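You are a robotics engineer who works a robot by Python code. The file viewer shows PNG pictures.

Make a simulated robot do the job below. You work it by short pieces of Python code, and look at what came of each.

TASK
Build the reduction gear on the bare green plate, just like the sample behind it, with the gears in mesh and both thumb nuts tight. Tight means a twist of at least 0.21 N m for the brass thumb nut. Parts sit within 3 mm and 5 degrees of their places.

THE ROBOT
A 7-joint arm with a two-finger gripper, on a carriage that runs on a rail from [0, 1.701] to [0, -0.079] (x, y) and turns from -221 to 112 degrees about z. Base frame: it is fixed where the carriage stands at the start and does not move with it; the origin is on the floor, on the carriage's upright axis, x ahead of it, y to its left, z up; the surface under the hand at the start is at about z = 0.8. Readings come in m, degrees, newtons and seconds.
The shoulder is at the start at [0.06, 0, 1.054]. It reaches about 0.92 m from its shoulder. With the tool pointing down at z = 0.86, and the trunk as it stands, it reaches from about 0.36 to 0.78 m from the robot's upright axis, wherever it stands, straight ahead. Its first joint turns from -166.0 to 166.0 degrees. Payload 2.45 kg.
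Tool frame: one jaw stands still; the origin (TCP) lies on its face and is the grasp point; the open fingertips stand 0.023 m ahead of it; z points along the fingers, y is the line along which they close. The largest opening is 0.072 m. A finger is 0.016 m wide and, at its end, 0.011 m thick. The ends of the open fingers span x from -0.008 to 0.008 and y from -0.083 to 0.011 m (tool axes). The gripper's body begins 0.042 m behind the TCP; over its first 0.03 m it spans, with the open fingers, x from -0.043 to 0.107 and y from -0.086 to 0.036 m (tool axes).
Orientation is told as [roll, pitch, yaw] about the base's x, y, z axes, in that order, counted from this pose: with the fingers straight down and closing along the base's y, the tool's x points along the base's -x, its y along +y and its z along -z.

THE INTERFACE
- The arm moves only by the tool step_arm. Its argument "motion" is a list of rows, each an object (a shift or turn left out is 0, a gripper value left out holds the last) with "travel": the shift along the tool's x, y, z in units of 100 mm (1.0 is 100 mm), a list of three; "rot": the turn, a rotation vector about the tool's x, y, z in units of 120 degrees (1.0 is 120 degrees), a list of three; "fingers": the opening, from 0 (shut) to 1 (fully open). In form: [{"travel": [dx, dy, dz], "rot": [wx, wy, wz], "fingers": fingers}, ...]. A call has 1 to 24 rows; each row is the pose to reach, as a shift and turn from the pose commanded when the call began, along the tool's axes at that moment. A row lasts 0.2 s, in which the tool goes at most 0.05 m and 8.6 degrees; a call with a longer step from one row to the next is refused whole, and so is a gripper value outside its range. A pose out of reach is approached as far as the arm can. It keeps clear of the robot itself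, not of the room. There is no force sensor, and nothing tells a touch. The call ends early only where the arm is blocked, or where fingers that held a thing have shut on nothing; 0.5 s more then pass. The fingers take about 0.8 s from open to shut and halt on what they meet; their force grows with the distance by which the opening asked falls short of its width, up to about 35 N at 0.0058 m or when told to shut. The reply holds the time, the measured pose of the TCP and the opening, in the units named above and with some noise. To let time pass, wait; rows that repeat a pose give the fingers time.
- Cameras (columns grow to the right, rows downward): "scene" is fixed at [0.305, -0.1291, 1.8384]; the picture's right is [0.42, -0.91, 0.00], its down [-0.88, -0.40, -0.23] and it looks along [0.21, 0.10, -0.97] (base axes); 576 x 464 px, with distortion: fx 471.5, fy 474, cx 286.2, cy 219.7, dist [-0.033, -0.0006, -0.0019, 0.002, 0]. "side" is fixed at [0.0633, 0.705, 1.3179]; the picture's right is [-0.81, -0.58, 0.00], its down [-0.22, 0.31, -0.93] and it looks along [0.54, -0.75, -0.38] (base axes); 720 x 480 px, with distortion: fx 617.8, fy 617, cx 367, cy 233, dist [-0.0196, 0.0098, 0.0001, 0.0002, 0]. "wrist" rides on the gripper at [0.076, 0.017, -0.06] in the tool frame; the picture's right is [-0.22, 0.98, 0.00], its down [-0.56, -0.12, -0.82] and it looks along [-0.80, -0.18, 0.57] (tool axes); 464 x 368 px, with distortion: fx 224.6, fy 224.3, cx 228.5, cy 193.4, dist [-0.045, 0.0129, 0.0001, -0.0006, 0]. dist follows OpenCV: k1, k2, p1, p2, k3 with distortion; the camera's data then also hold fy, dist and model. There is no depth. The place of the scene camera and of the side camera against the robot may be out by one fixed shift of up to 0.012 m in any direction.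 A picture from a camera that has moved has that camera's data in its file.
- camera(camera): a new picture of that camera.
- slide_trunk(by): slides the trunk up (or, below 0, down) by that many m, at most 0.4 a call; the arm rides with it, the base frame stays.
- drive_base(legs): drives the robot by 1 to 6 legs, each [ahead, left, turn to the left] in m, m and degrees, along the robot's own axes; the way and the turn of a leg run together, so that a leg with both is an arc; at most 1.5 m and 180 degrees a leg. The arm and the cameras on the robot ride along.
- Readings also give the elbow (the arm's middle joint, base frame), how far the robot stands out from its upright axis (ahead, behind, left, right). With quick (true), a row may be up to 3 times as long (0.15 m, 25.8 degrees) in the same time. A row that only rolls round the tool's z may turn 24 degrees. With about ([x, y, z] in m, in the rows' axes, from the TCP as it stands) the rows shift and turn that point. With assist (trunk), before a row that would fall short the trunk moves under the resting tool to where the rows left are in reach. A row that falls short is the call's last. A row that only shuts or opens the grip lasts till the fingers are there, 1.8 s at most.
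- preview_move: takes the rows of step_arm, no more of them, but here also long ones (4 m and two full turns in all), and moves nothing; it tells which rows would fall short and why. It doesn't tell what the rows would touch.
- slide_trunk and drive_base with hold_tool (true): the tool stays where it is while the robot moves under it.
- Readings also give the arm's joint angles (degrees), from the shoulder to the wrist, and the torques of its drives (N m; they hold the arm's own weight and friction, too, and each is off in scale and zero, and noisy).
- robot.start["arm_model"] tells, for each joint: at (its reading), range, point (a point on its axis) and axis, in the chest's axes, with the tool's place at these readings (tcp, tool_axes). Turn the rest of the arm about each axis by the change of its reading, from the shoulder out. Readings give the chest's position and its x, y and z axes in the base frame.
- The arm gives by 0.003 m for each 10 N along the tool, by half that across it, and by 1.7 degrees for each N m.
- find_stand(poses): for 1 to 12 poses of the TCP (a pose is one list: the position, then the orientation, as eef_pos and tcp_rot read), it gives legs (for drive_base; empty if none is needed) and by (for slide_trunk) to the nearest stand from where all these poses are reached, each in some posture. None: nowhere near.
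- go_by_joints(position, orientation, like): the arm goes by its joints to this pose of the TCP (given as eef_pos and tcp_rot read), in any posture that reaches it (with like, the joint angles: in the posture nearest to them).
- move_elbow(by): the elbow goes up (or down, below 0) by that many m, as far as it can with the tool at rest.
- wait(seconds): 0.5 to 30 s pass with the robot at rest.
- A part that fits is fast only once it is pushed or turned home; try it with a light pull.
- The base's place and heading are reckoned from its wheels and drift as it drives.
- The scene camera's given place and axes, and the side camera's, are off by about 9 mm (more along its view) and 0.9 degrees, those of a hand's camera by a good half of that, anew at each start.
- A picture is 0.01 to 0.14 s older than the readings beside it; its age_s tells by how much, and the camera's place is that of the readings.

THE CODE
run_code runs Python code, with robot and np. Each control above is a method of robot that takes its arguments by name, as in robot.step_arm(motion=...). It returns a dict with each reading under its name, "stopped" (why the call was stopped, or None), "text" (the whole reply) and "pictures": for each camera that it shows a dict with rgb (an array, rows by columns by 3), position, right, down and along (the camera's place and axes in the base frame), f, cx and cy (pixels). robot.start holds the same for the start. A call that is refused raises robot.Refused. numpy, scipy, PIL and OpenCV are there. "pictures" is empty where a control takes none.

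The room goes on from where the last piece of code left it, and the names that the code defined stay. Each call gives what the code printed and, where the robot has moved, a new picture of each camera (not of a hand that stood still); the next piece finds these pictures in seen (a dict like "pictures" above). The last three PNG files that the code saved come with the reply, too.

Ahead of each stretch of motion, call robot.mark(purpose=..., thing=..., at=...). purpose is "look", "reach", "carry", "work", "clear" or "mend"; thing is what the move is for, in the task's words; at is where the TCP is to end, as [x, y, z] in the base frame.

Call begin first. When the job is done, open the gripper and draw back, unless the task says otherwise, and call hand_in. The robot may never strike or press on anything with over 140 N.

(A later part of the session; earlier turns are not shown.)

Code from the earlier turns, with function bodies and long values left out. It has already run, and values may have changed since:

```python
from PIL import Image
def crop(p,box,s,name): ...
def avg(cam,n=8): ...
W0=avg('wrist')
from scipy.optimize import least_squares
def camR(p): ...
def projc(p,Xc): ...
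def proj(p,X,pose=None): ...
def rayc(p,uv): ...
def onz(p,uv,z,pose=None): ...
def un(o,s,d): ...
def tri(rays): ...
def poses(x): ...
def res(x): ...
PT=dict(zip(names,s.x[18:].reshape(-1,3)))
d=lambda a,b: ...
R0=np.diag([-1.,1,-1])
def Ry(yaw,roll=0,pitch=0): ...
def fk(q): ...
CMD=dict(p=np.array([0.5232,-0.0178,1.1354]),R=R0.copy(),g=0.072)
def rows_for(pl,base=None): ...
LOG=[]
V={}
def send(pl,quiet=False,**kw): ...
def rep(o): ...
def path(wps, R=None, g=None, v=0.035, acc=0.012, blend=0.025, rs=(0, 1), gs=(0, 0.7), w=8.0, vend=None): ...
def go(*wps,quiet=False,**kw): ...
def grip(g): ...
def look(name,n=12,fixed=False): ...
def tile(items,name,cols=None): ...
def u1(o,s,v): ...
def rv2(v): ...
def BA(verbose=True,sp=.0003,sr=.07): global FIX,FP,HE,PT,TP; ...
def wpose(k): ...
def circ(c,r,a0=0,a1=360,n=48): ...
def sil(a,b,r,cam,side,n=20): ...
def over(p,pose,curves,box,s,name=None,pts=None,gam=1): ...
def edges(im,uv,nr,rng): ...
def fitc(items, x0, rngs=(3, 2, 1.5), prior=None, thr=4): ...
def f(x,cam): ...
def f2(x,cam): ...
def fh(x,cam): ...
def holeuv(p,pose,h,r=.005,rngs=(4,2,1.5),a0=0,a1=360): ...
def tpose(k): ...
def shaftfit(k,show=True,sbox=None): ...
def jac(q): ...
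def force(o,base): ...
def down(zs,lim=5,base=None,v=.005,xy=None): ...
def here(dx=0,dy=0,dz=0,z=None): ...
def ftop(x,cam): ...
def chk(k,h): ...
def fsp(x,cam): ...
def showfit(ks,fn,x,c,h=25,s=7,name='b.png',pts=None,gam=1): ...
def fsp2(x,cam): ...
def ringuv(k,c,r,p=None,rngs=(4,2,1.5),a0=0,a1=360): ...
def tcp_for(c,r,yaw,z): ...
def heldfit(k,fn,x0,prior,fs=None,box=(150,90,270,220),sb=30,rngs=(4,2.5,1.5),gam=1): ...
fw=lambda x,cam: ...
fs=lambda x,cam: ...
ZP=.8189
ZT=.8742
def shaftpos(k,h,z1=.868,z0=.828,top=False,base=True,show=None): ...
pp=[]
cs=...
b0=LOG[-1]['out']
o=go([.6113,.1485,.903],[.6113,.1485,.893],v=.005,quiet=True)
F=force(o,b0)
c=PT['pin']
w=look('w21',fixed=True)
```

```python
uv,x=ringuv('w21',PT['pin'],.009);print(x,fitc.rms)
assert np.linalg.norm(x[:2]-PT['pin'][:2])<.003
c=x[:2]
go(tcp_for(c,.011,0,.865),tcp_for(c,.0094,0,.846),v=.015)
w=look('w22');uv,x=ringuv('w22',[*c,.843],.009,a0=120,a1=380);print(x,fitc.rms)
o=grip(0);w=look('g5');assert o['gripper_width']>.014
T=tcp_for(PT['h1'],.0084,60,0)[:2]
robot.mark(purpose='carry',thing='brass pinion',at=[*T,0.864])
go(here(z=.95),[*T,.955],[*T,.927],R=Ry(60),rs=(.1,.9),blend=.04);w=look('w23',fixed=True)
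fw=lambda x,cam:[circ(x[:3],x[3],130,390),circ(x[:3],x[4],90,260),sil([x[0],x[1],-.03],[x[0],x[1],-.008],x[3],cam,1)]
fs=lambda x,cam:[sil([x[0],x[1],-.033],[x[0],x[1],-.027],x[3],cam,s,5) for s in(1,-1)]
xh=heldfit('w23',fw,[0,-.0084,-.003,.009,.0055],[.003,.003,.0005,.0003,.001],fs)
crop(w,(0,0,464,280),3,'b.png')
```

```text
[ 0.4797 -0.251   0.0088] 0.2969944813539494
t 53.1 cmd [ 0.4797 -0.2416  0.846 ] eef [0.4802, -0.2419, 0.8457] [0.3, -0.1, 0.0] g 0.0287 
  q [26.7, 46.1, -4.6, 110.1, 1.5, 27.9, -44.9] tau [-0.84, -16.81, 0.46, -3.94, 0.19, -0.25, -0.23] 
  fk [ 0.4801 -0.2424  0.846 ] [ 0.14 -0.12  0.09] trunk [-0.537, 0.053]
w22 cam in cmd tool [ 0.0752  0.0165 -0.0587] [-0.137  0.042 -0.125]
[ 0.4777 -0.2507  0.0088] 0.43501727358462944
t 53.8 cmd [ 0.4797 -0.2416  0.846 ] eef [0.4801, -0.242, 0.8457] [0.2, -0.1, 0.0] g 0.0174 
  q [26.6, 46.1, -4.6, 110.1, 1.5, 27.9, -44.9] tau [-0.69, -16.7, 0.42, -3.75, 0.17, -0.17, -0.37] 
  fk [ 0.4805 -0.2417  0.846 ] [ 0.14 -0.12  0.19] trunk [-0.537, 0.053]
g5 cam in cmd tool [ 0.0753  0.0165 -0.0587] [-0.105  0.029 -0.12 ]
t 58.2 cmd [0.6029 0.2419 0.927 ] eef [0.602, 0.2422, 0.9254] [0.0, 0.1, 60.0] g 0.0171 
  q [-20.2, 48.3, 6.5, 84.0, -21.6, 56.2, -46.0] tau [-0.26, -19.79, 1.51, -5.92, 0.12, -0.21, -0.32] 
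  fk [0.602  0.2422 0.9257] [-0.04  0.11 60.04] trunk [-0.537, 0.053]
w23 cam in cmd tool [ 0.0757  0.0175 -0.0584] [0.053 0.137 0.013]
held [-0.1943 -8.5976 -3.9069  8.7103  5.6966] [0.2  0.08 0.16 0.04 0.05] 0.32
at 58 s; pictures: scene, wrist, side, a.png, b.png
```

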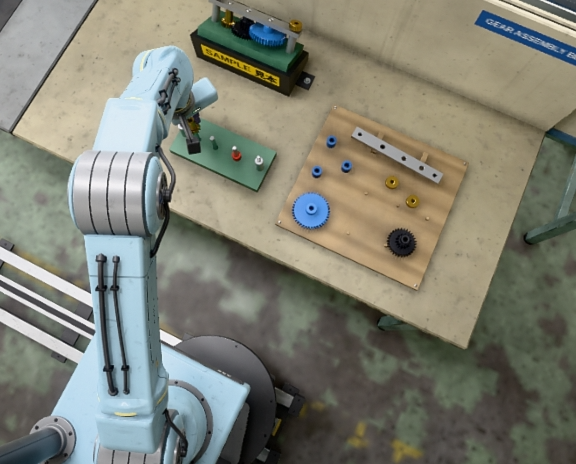

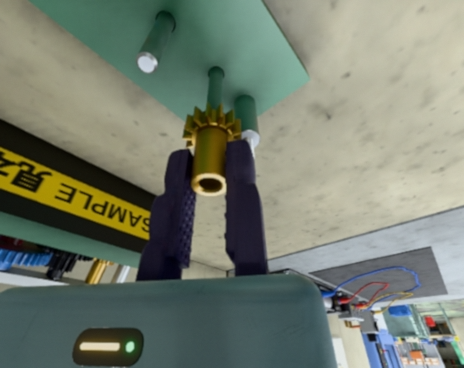

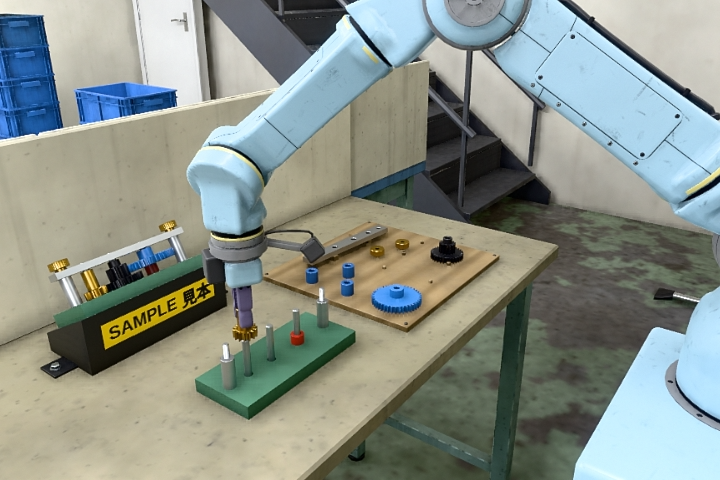

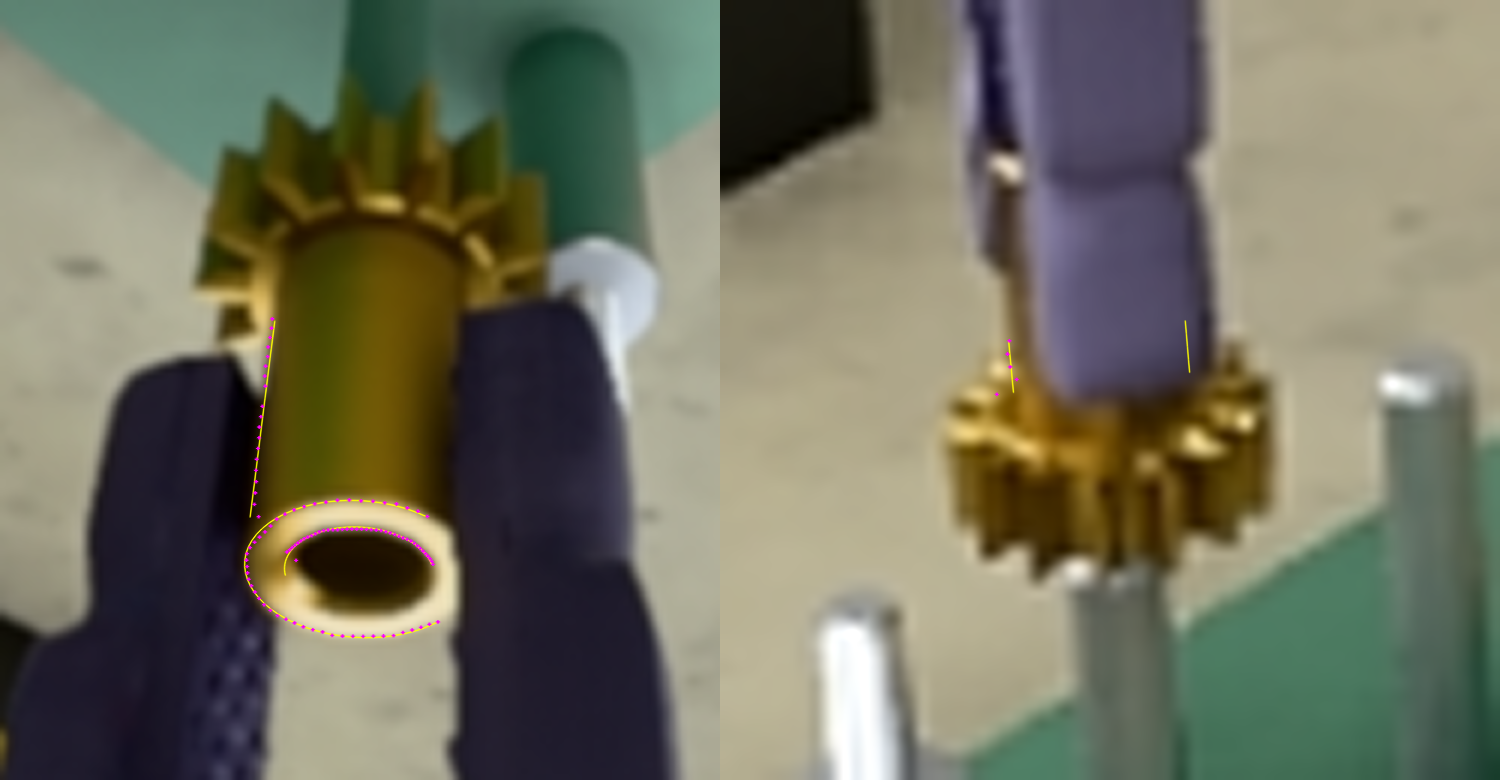

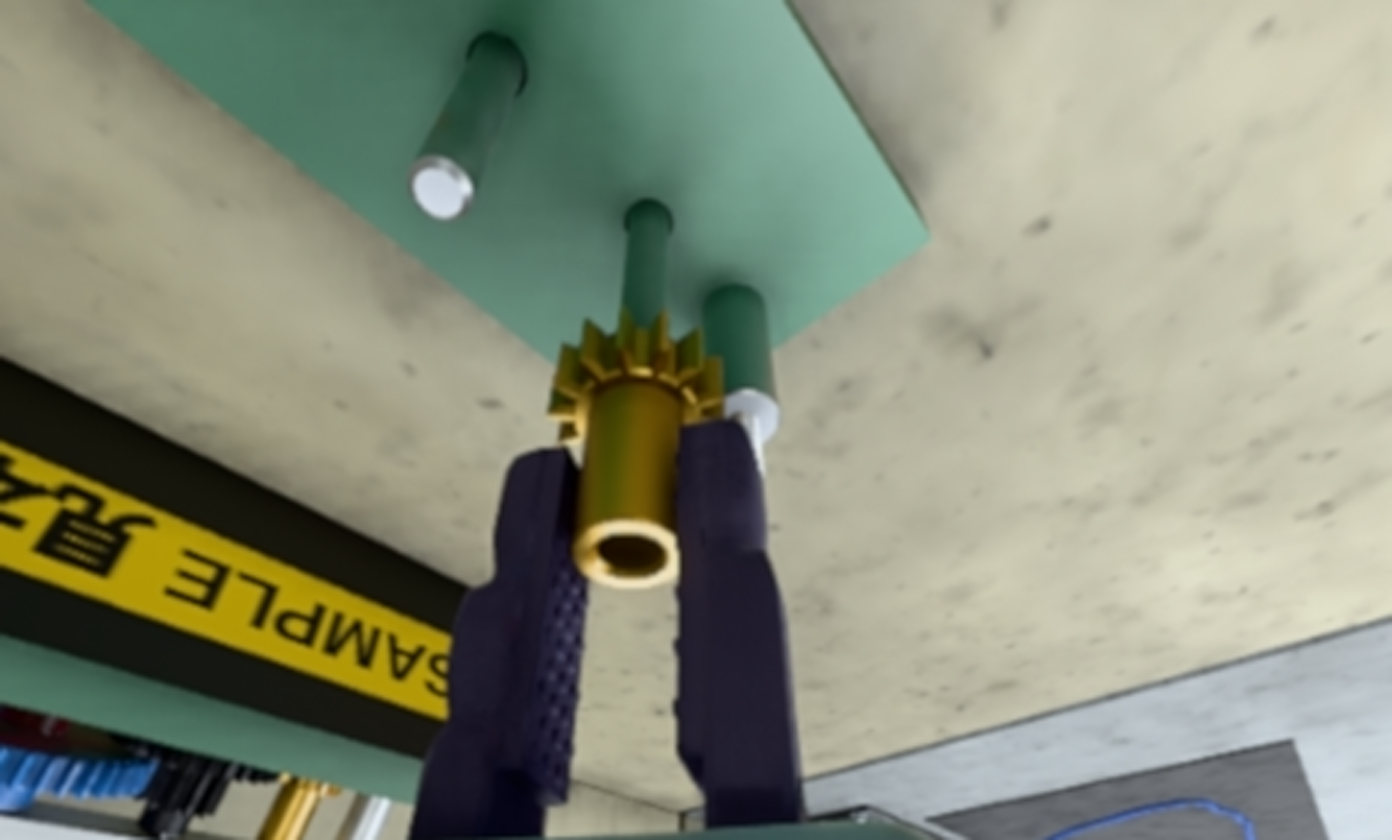

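```python
shaftpos('w23','h1',z1=.86,top=False);shaftpos('w23','h2',top=True)
print(proj(W0,PT['cD'],wpose('w23')),u1((0,0),3,(928,237)))
b0=LOG[-1]['out']
o=go(here(z=.913),v=.005,quiet=True);F=force(o,b0);print(F,fk(o['joint angles'])[0]+[0,0,1.054])
assert abs(F[2])<5
down([.864],base=b0,v=.015);w=look('w24',fixed=True)
tile([(V['w23'],(150,90,270,220),5),(w,(150,90,270,220),5),(w['side'],(215,325,285,395),9)],'a.png')
```

```text
w23 h1 base-PT [ 1.11 -0.12] top-PT [ 0.01 -1.31] 0.26
w23 h2 base-PT [ 0.61 -0.3 ] top-PT [1.95 0.08] 0.39
[[310.7802  75.7952]] [309.      78.6667]
[-0.5828 -0.4312  0.2121] [0.6027 0.2417 0.9123]
z 0.864 eef [0.6029, 0.2422, 0.8664] [0.0, 0.0, 60.0] fk [0.6033 0.242  0.8658] g 0.0171 F on tool [-1.  -0.7  5. ]
w24 cam in cmd tool [ 0.0757  0.0172 -0.0614] [-0.089  0.111  0.003]
at 61 s; pictures: scene, wrist, side, a.png
```

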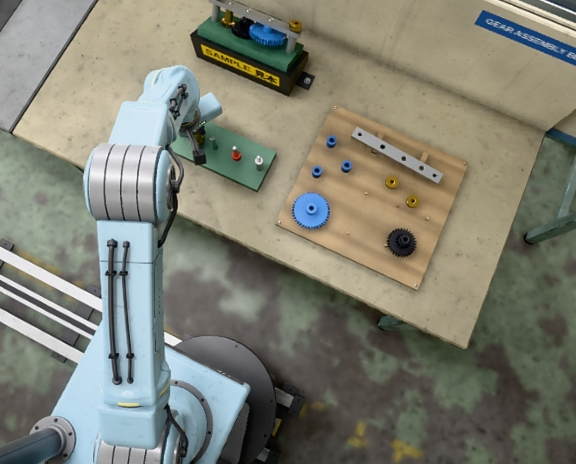

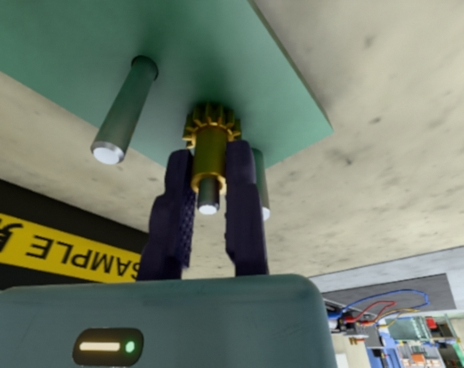

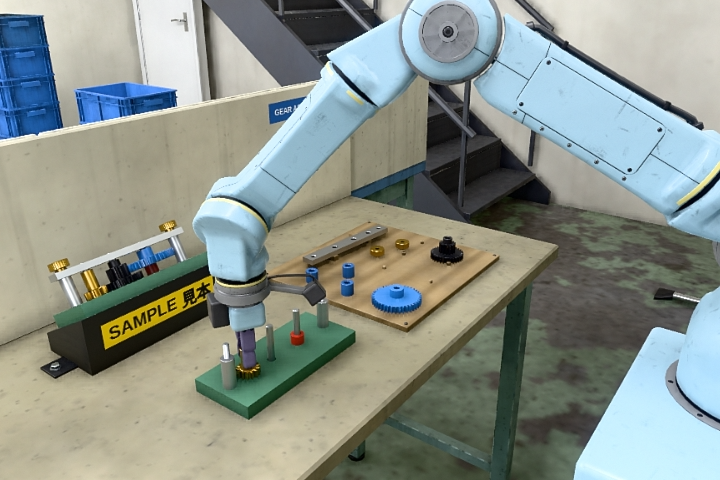

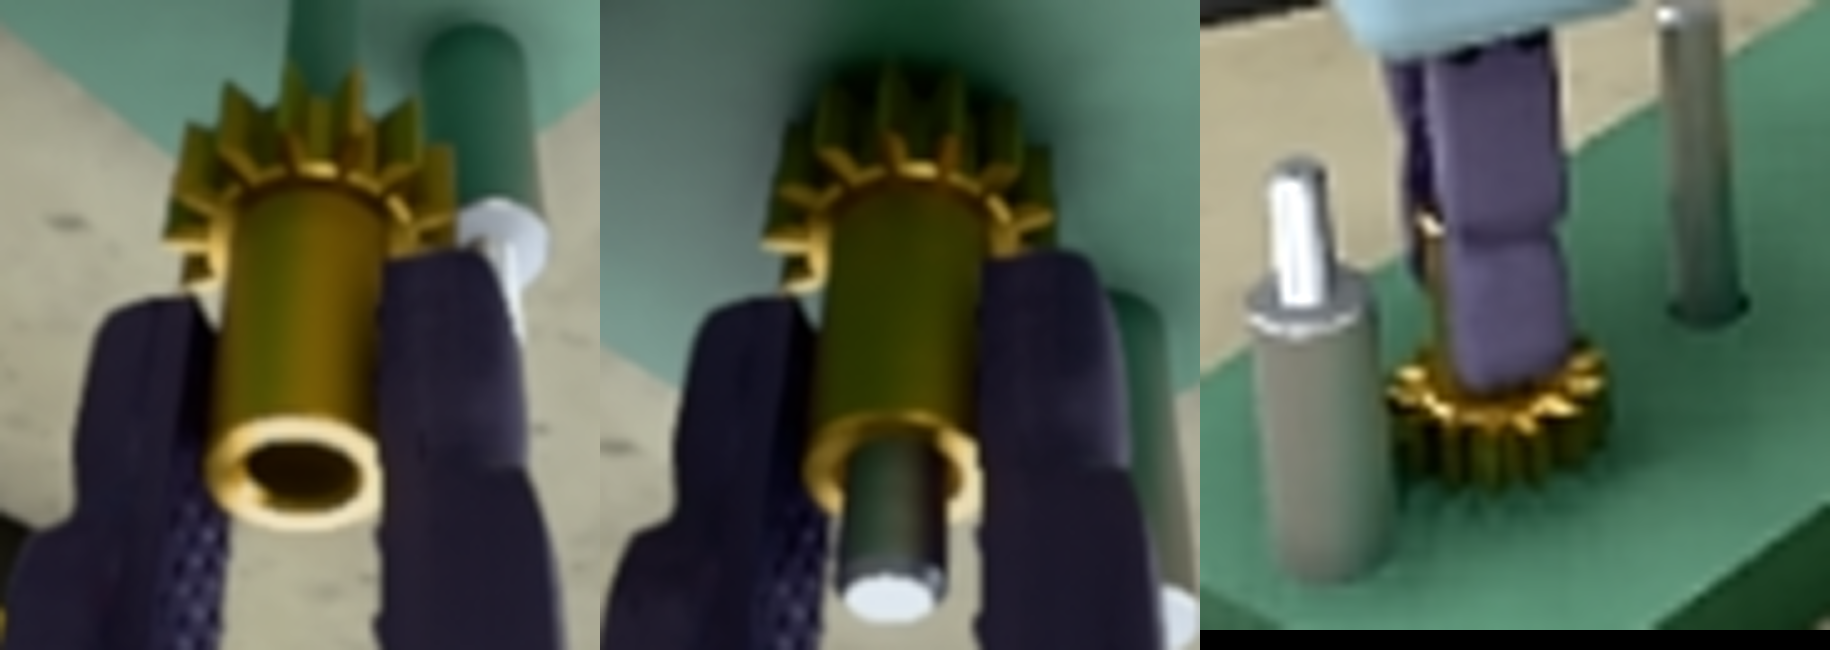

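```python
def toothfit(k,uvs,c0,r0,Ns,prior=(.002,.002,.001,.001)):
    ps=wpose(k);X=onz(W0,uvs,c0[2],ps);a=np.unwrap(np.arctan2(X[:,1]-c0[1],X[:,0]-c0[0]))
    print('angles',np.degrees(a).round(1),'r',(np.linalg.norm(X[:,:2]-c0[:2],axis=1)*1e3).round(1))
    best=None
    for N in Ns:
        i=np.r_[0,np.cumsum(np.round(np.diff(a)/(2*np.pi/N)))]
        def res(x):
            b=x[4]+i*2*np.pi/N
            return np.r_[((proj(W0,x[:3]+x[3]*np.c_[np.cos(b),np.sin(b),0*b],ps)-uvs)/.3).ravel(),(x[:4]-np.r_[c0,r0])/np.array(prior)]
        s=least_squares(res,np.r_[c0,r0,a[0]],x_scale=.001);print(N,round(s.cost,1),s.x[:4],'phase',np.degrees(s.x[4]).round(2))
        if best is None or s.cost<best[0]: best=(s.cost,N,s.x)
    return best
def uvs(o,s,L): return np.array([u1(o,s,v) for v in L])
pf=toothfit('w23',uvs((150,90),6,[(224,147),(273,97),(350,74),(430,80),(499,117),(544,176)]),np.r_[PT['h1'][:2],.927-.047],.016,[13,14,15])
robot.mark(purpose='clear',thing='brass pinion',at=here(z=.92).tolist())
send([(here(z=.8655),CMD['R'],None),(here(z=.8655),CMD['R'],.028)],quiet=True);w=look('w25')
c=PT['blk'];print(c)
robot.mark(purpose='reach',thing='black gear',at=tcp_for(c,.0095,0,.864).tolist())
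go(tcp_for(CMD['p'],.0012,60,.873),tcp_for(CMD['p'],.0012,60,.945),tcp_for(c,.0115,0,.945),tcp_for(c,.0115,0,.885),R=Ry(0),rs=(.12,.9),blend=.035);w=look('w26',fixed=True)
over(w,wpose('w26'),[circ(c,.009),circ([c[0],c[1],.82],.032)],(130,40,290,180),7,'a.png',gam=.5);crop(w['side'],(415,200,485,275),10,'b.png')
tile([(V['w24'],(150,90,270,220),5),(V['w25'],(150,90,270,220),5),(w['side'],(215,325,285,395),9)],'c.png')
```

```text
angles [ -69.9  -96.3 -123.9 -150.6 -177.8 -206.4] r [16.  15.5 15.  15.  15.1 15.7]
13 18.1 [0.6104 0.2375 0.8799 0.0154] phase -68.94
14 3.1 [0.6111 0.2382 0.8802 0.0162] phase -73.84
15 7.5 [0.6118 0.2388 0.8805 0.0169] phase -78.09
w25 cam in cmd tool [ 0.0757  0.0173 -0.0596] [-0.129  0.127  0.01 ]
[ 0.5912 -0.2729  0.85  ]
t 66.0 cmd [ 0.5912 -0.2614  0.885 ] eef [0.5915, -0.2609, 0.8855] [0.0, -0.2, 0.2] g 0.0281 
  q [22.3, 51.8, -6.5, 85.2, -5.7, 50.3, -45.3] tau [-0.55, -19.55, 0.24, -5.24, 0.14, -0.17, -0.26] 
  fk [ 0.5915 -0.2616  0.8842] [-0.08 -0.23  0.29] trunk [-0.537, 0.053]
w26 cam in cmd tool [ 0.0756  0.0175 -0.0587] [ 0.005 -0.19  -0.18 ]
at 66 s; pictures: scene, wrist, side, a.png, b.png, c.png
```

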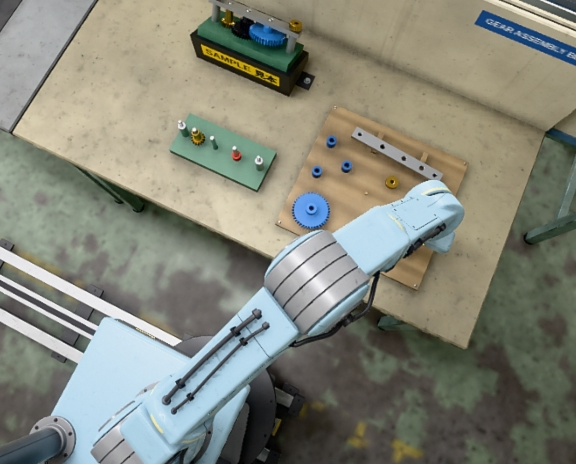

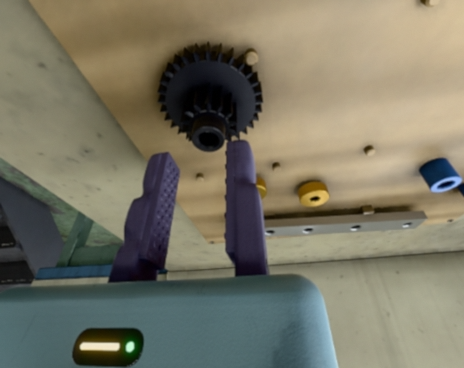

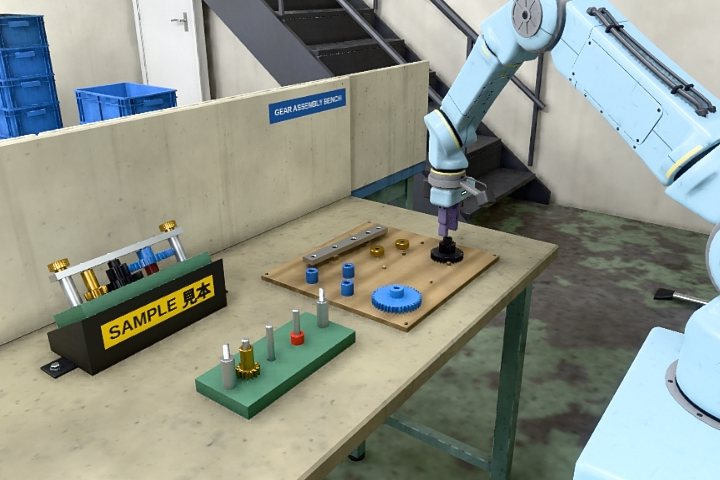

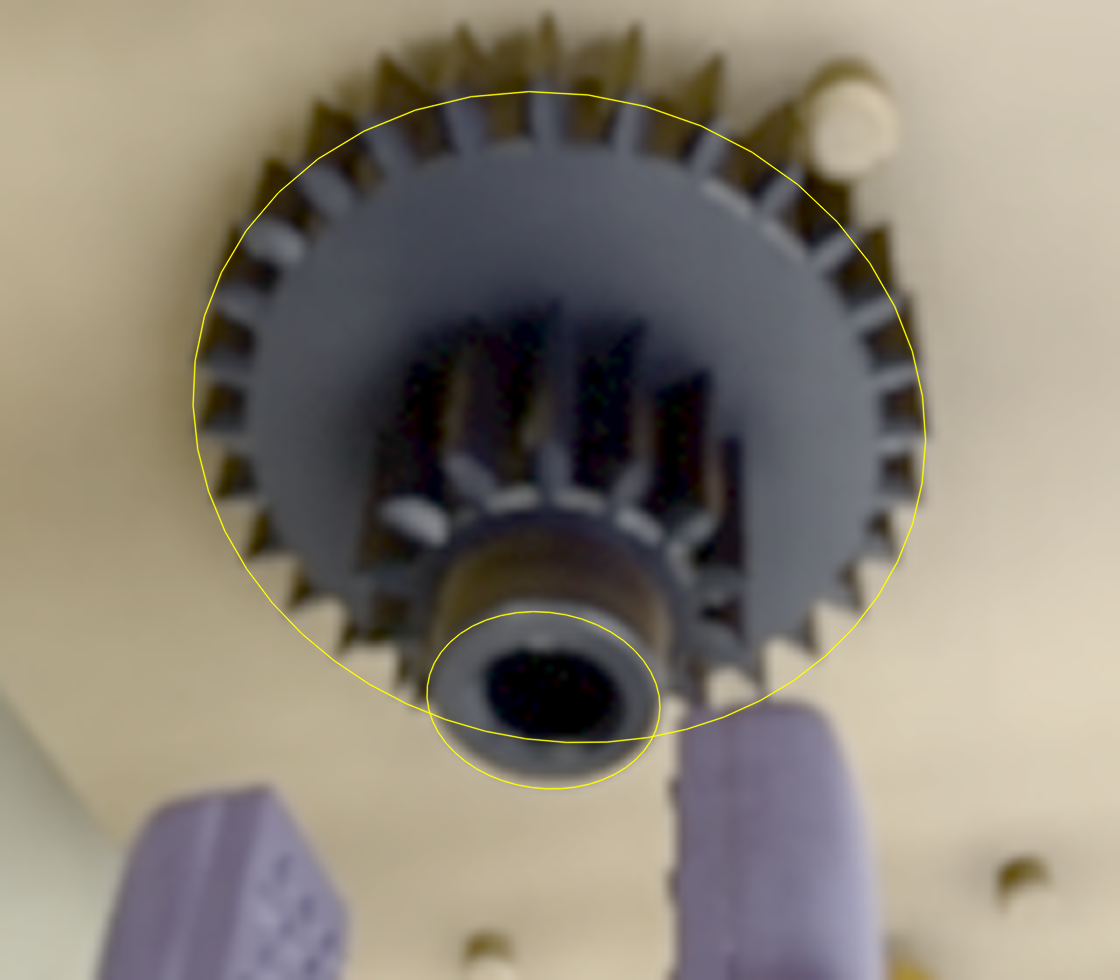

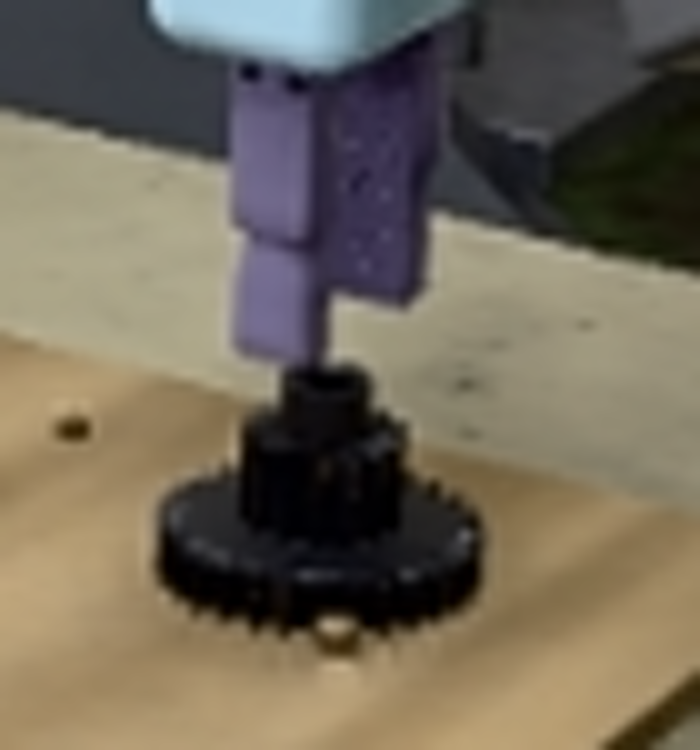

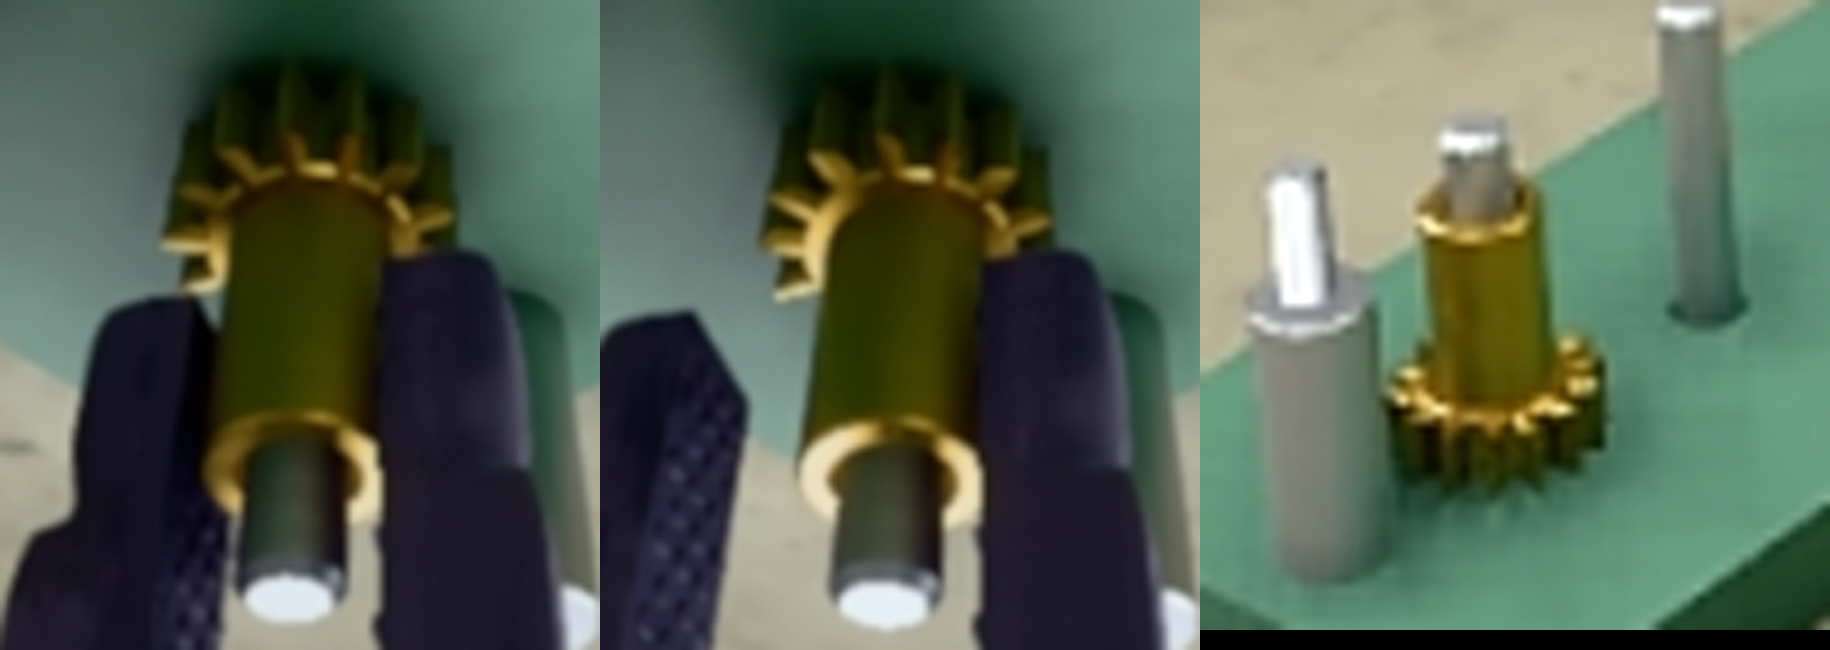

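```python
uv,x=ringuv('w26',PT['blk'],.009);print(x,fitc.rms)
c=x[:2]
bf=toothfit('w26',uvs((130,40),7,[(265,158),(317,100),(386,53),(463,22),(547,12),(637,21),(721,56),(886,226)]),np.r_[c,.8095],.032,[29,30,31,32],prior=(.001,.001,.001,.001))
sf=toothfit('w26',uvs((130,40),7,[(473,315),(558,299),(645,320),(710,370),(741,436)]),np.r_[c,.8205],.016,[13,14,15],prior=(.001,.001,.001,.001))
def fb(x,cam): return [circ([x[0],x[1],x[2]],x[3]),circ([x[0],x[1],x[4]],x[3],110,220,20),circ([x[0],x[1],x[5]],x[6],50,280,60)]
xb=fitc([(V['w26'],wpose('w26'),fb)],[*c,.85,.009,.839,.8205,.027],prior=[.002,.002,.001,.0002,.002,.002,.001],thr=1);print(xb,fitc.sd*1e3)
over(V['w26'],wpose('w26'),fb(xb,None),(130,40,290,180),7,'a.png',gam=.5,pts=fitc.pts[0])
over(V['w26']['side'],FIX['side'],fb(xb,None),(415,215,485,275),14,'b.png',gam=.5);
```

```text
[ 0.5906 -0.2724  0.009 ] 0.45349618450837886
angles [-144.9 -156.9 -169.2 -180.9 -192.4 -204.4 -216.6 -251.6] r [32.3 32.2 32.3 32.5 32.5 32.7 32.3 31.9]
29 7.1 [ 0.5896 -0.2722  0.8087  0.0312] phase -142.81
30 6.4 [ 0.5902 -0.2723  0.8093  0.032 ] phase -144.56
31 17.9 [ 0.5909 -0.2725  0.8099  0.0327] phase -146.2
32 39.4 [ 0.5915 -0.2726  0.8105  0.0334] phase -147.74
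angles [-167.6 -193.6 -219.8 -244.9 -269.5] r [15.9 15.8 15.8 15.9 15.8]
13 7.2 [ 0.59   -0.2718  0.8199  0.0149] phase -163.74
14 1.7 [ 0.5906 -0.2723  0.8204  0.0157] phase -167.63
15 3.8 [ 0.5911 -0.2729  0.821   0.0166] phase -171.0
[ 0.5904 -0.2723  0.8503  0.009   0.8383  0.8203  0.0276] [0.585  0.2149 0.695  0.0759 0.7959 0.9256 0.2106]
at 66 s; pictures: a.png, b.png
```

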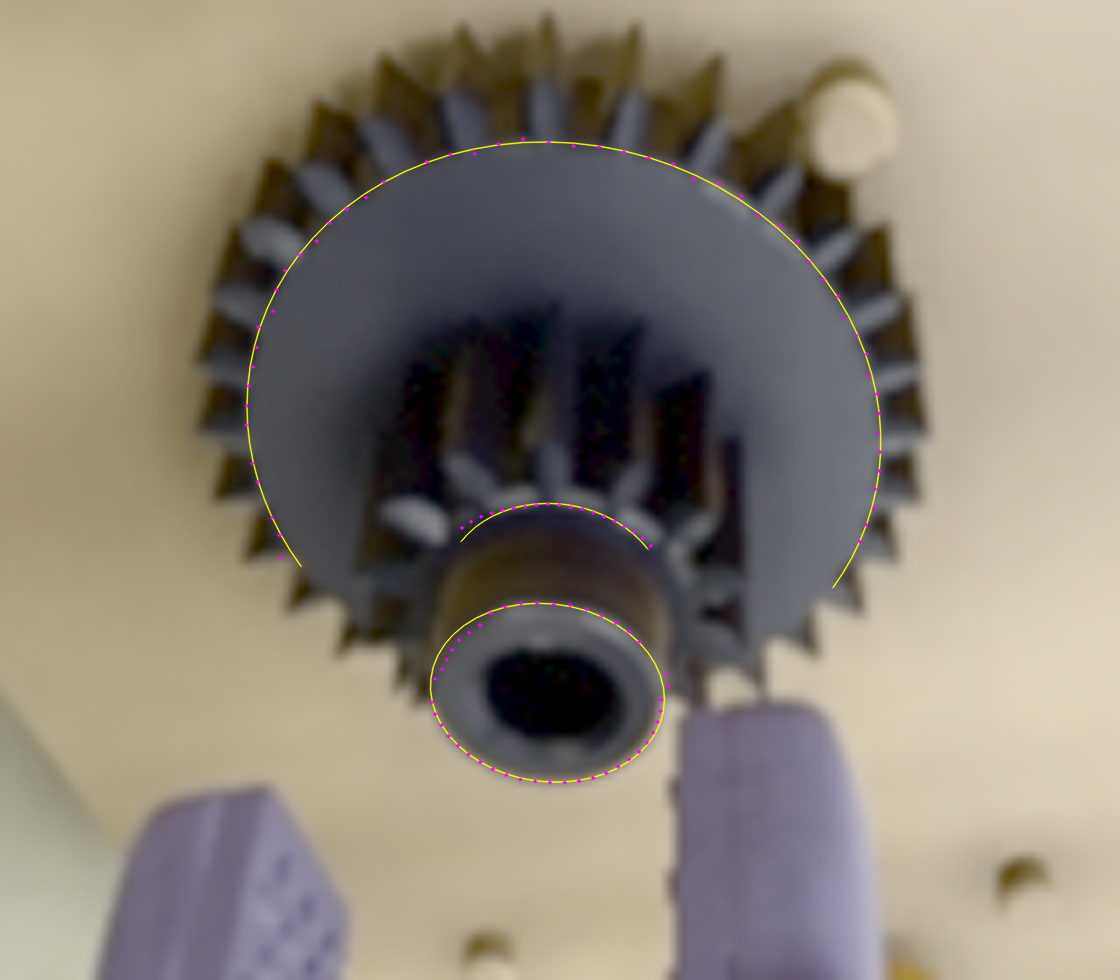

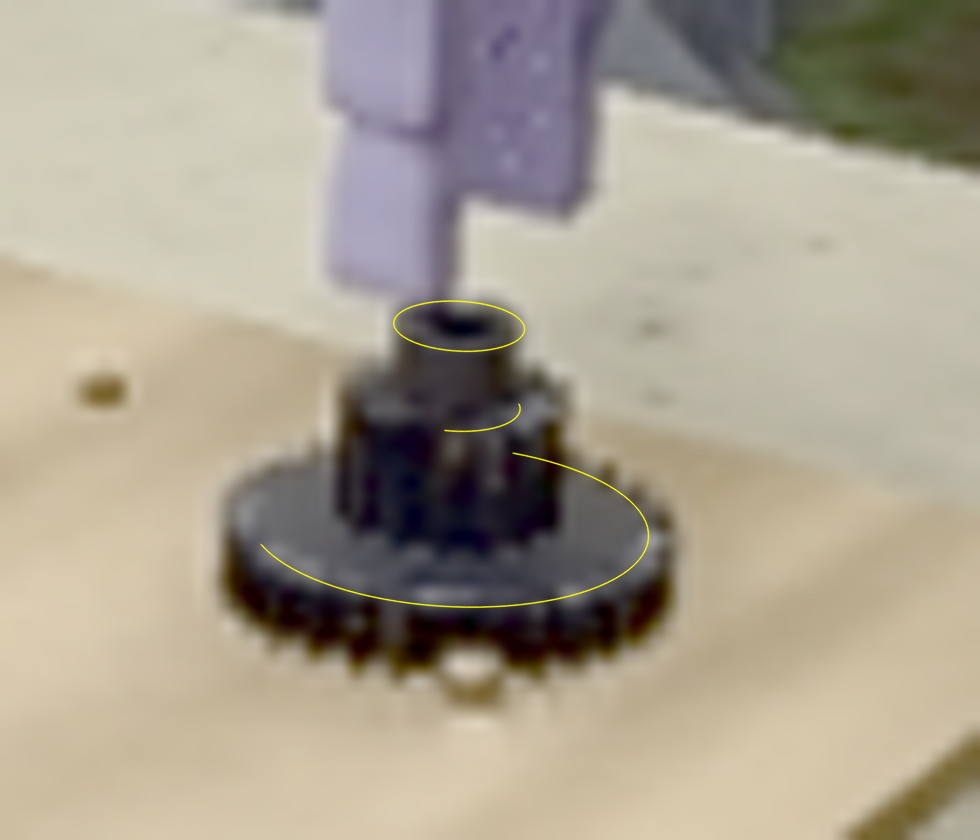

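```python
c=np.array([.5904,-.2723])
go(tcp_for(c,.0105,0,.874),tcp_for(c,.0093,0,.8648),v=.012)
o=grip(0);w=look('g6');assert .014<o['gripper_width']<.02
T=tcp_for(PT['h2'],.0086,5.5,0)[:2]
robot.mark(purpose='carry',thing='black gear',at=[*T,0.875])
go(here(z=.965),[*T,.965],[*T,.938],R=Ry(5.5),rs=(.2,.9),blend=.04);w=look('w27',fixed=True)
fw=lambda x,cam:[circ(x[:3],x[3],130,390),circ([x[0],x[1],x[2]-.030],.0276,100,255,60)]
fs=lambda x,cam:[sil([x[0],x[1],-.053],[x[0],x[1],-.047],x[4],cam,s,5) for s in(1,-1)]
xh=heldfit('w27',fw,[0,-.0086,-.0145,.009,.0315],[.003,.003,.0007,.0002,.001],fs,box=(130,60,290,200),gam=.5,sb=35)
over(w,wpose('w27'),[],(130,40,330,180),7,'b.png',gam=.6);
```

```text
t 66.9 cmd [ 0.5904 -0.263   0.8648] eef [0.5907, -0.262, 0.8661] [0.0, -0.3, 0.2] g 0.0281 
  q [22.6, 53.7, -6.2, 85.2, -4.9, 48.1, -44.8] tau [-0.21, -19.33, 0.4, -4.99, 0.11, -0.11, -0.29] 
  fk [ 0.591  -0.2626  0.8644] [-0.02 -0.2   0.17] trunk [-0.537, 0.053]
t 67.6 cmd [ 0.5904 -0.263   0.8648] eef [0.5907, -0.2624, 0.8663] [0.0, -0.3, 0.2] g 0.0176 
  q [22.7, 53.7, -6.1, 85.1, -4.9, 48.2, -44.9] tau [-0.76, -19.09, 0.6, -5.29, 0.16, 0.02, -0.27] 
  fk [ 0.5913 -0.2628  0.8648] [ 0.07 -0.26  0.19] trunk [-0.537, 0.053]
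g6 cam in cmd tool [ 0.0763  0.0162 -0.0599] [-0.116 -0.183 -0.142]
t 71.8 cmd [0.6096 0.202  0.938 ] eef [0.6092, 0.2036, 0.9374] [0.0, 0.1, 5.6] g 0.0176 
  q [-23.7, 46.4, -5.8, 85.8, -9.2, 56.3, -4.7] tau [-1.03, -20.06, 0.19, -6.41, 0.11, -0.08, -0.28] 
  fk [0.6096 0.2022 0.9365] [0.08 0.15 5.55] trunk [-0.537, 0.053]
w27 cam in cmd tool [ 0.075   0.0179 -0.0593] [-0.207  0.274 -0.155]
held [ -0.6196  -9.0681 -14.9105   8.9793  31.9826] [0.08 0.06 0.1  0.04 0.13] 0.5
at 72 s; pictures: scene, wrist, side, a.png, b.png
```

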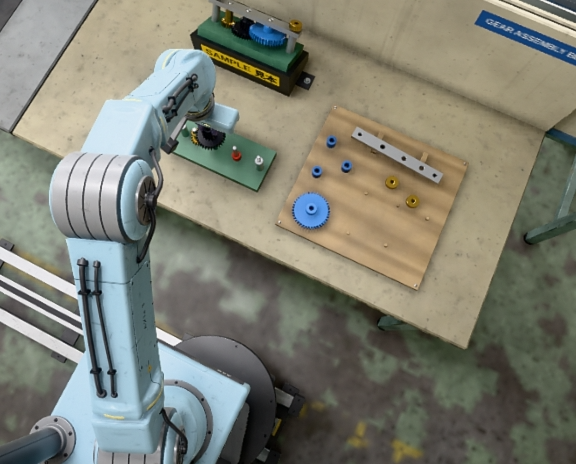

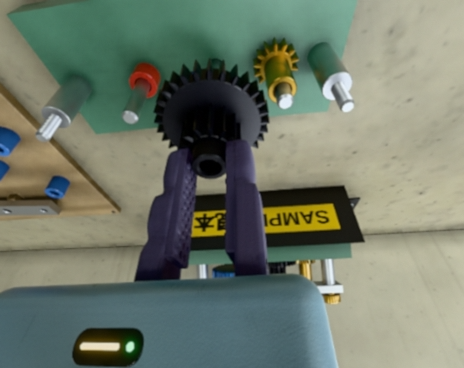

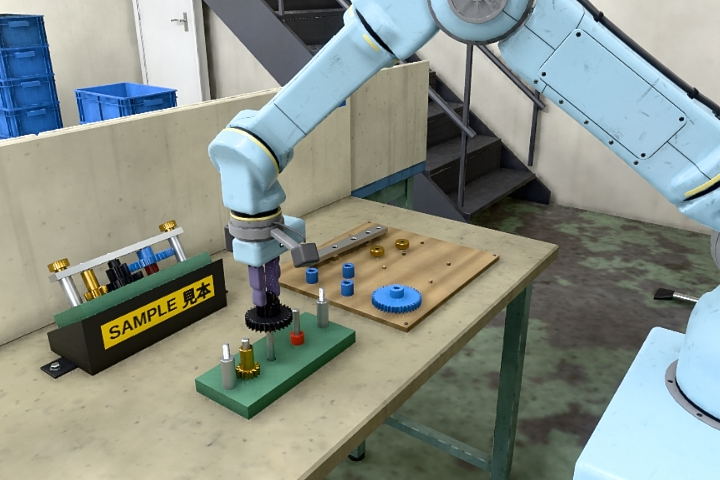

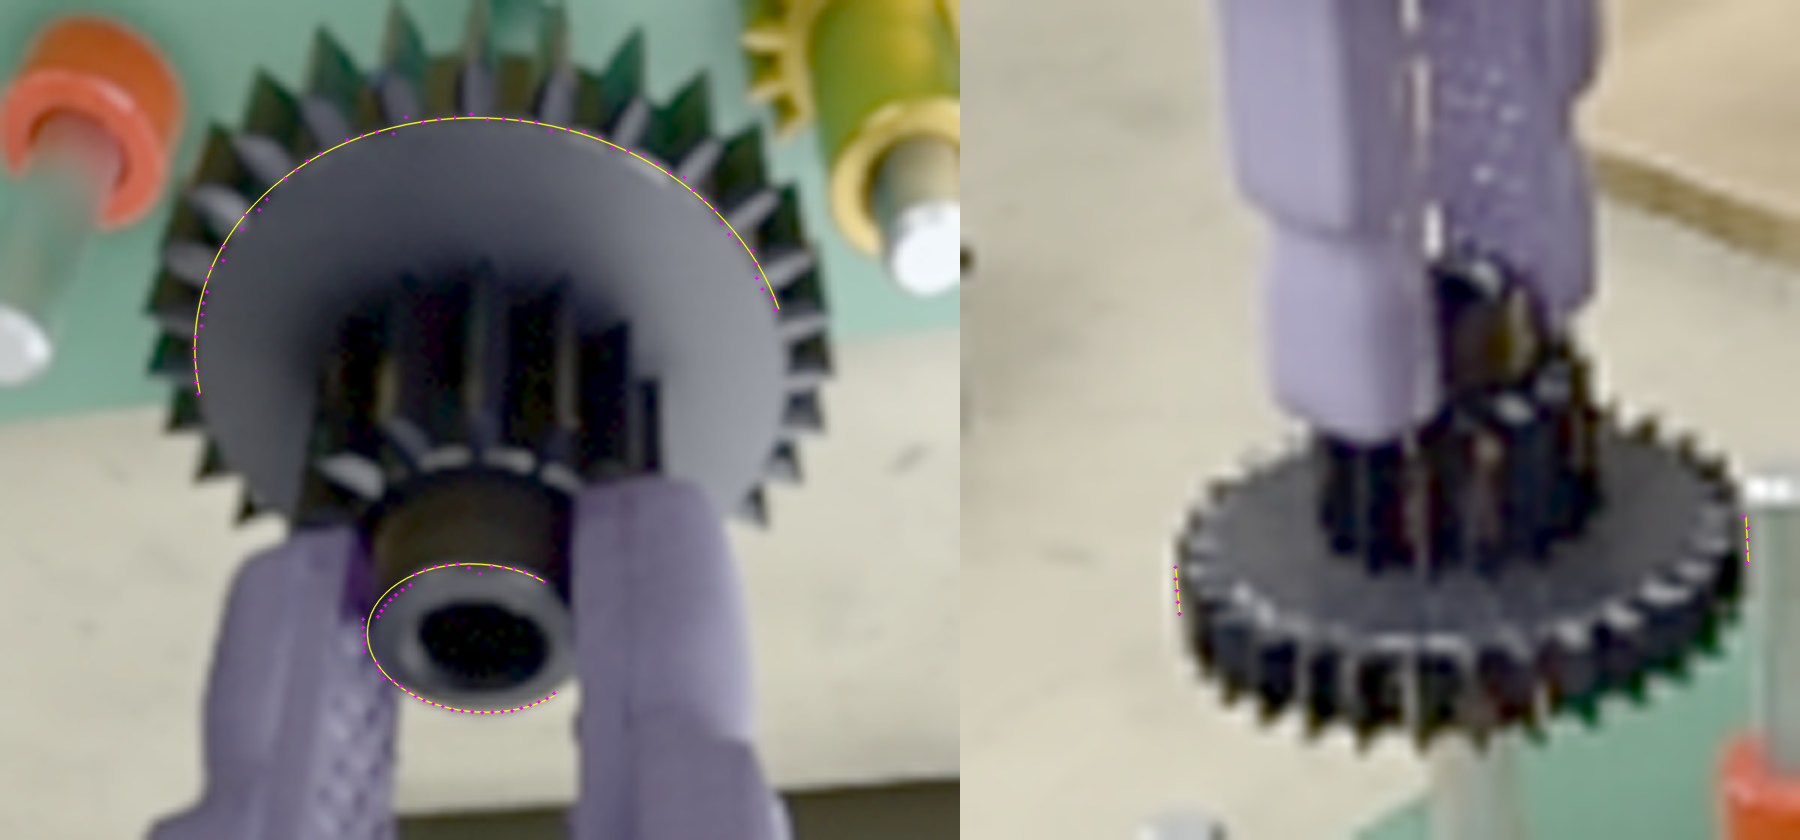

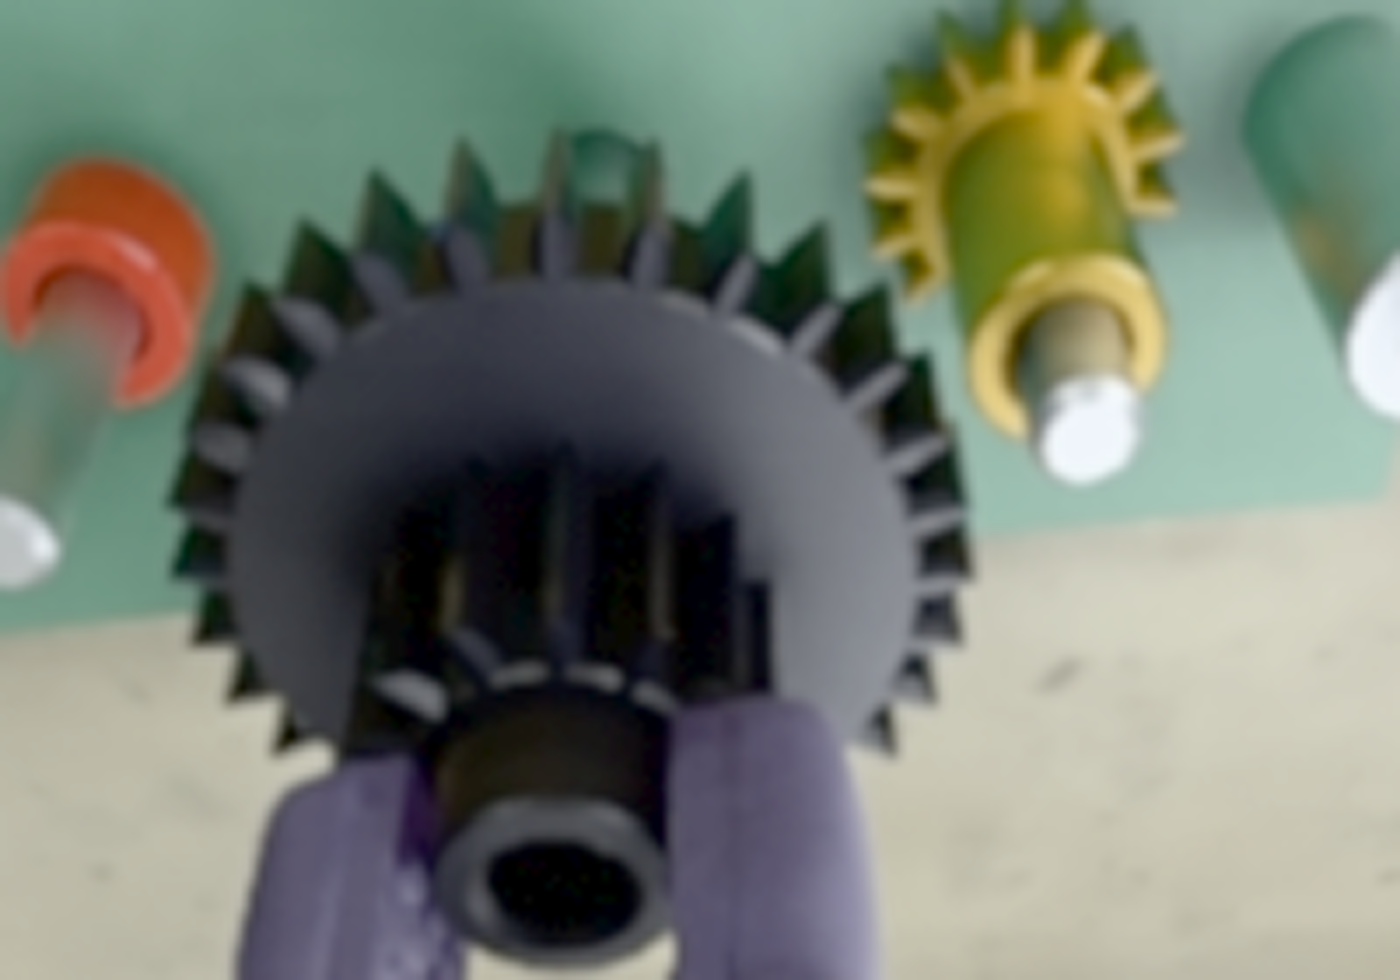

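```python
k='w27';R,t=tpose(k);cc=t+(R@R0.T)@xh[:3]
print('hub',cc,PT['h2'])
bf=toothfit(k,uvs((130,40),7,[(247,283),(304,219),(374,170),(463,137),(559,129),(655,140),(748,171),(827,219),(889,283),(929,353)]),np.r_[cc[:2],cc[2]-.041],.032,[30],prior=(.001,.001,.0007,.0005))
pf=toothfit(k,uvs((130,40),7,[(911,302),(872,255),(867,188),(893,116),(950,57),(1022,30),(1101,35),(1160,73),(1184,135),(1176,207)]),np.r_[PT['h1'][:2],.829],.016,[14],prior=(.002,.002,.0007,.001))
sf=toothfit(k,uvs((130,40),7,[(477,457),(569,445),(660,462),(733,513),(770,580)]),np.r_[cc[:2],cc[2]-.030],.016,[14],prior=(.001,.001,.0007,.0005))
shaftpos(k,'h3',z0=.84,top=True,base=False);shaftpos(k,'h1',z0=.862,z1=.871,top=True,base=False)
print(ringuv(k,PT['h2'],.0053,a0=140,a1=230)[1],ringuv(k,PT['u1'],.009,a0=90,a1=300)[1],PT['u1'],ringuv(k,PT['u2'],.009,a0=0,a1=240)[1],PT['u2'])
def fsd(x,cam): return [sil([x[0],PT['h2'][1],.85],[x[0],PT['h2'][1],.868],.0048,cam,s,8) for s in(1,-1)]
print('side shaft x',fitc([(V['w26']['side'],FIX['side'],fsd)],[PT['h2'][0]],rngs=(1.5,1)))
```

```text
hub [0.6098 0.1929 0.9231] [0.6104 0.1934 0.8188]
angles [-138.8 -151.3 -162.9 -175.1 -186.9 -198.7 -210.8 -222.7 -234.8 -246.7] r [32.  32.1 32.3 32.4 32.2 32.2 32.2 32.2 32.  31.7]
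30 6.3 [0.6097 0.1929 0.882  0.032 ] phase -139.01
angles [ -45.8  -68.2  -91.2 -116.4 -143.6 -171.6 -204.1 -234.1 -261.4 -288.8] r [17.9 18.3 17.3 16.2 15.  13.9 13.7 14.4 14.9 15.7]
14 13.6 [0.6125 0.2367 0.8291 0.0163] phase -48.5
angles [-161.6 -187.8 -213.6 -240.  -265.6] r [15.5 15.  15.2 15.4 15.7]
14 3.0 [0.6102 0.1929 0.8931 0.0156] phase -161.63
w27 h3 base-PT [ 0.69 -2.33] top-PT [ 1.   -2.28] 0.36
w27 h1 base-PT [ 1.41 -0.55] top-PT [ 1.86 -1.01] 0.7
[0.6119 0.1915 0.0069] [0.6106 0.2698 0.0086] [0.61   0.2706 0.8627] [0.6111 0.0788 0.009 ] [0.6103 0.0809 0.8628]
side shaft x [0.6101]
at 72 s; pictures: none, as the robot has not moved
```

```python
b0=LOG[-1]['out']
o=go(here(.0005,0,z=.934),here(.0005,0,z=.922),v=.005,quiet=True);F=force(o,b0);print(F,fk(o['joint angles'])[0]+[0,0,1.054])
assert abs(F[2])<5
down([.881,.8745],base=b0,v=.012);w=look('w28',fixed=True)
a=over(w,wpose('w28'),[],(130,50,330,220),5,gam=.6);b=over(w['side'],FIX['side'],[],(215,310,315,395),10,gam=.6)
Image.fromarray(np.hstack([a,b])).save('a.png')
```

```text
[ 0.685   0.3711 -0.6236] [0.6103 0.2018 0.9208]
z 0.881 eef [0.6105, 0.2014, 0.8819] [0.1, -0.2, 5.7] fk [0.6101 0.2023 0.8806] g 0.0176 F on tool [ 2.4  1.5 -1.1]
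z 0.8745 eef [0.61, 0.2018, 0.8752] [0.1, -0.1, 5.7] fk [0.6105 0.2015 0.8743] g 0.0176 F on tool [2.1 1.4 2.2]
w28 cam in cmd tool [ 0.0751  0.0175 -0.06  ] [-0.248  0.215 -0.088]
at 75 s; pictures: scene, wrist, side, a.png
```

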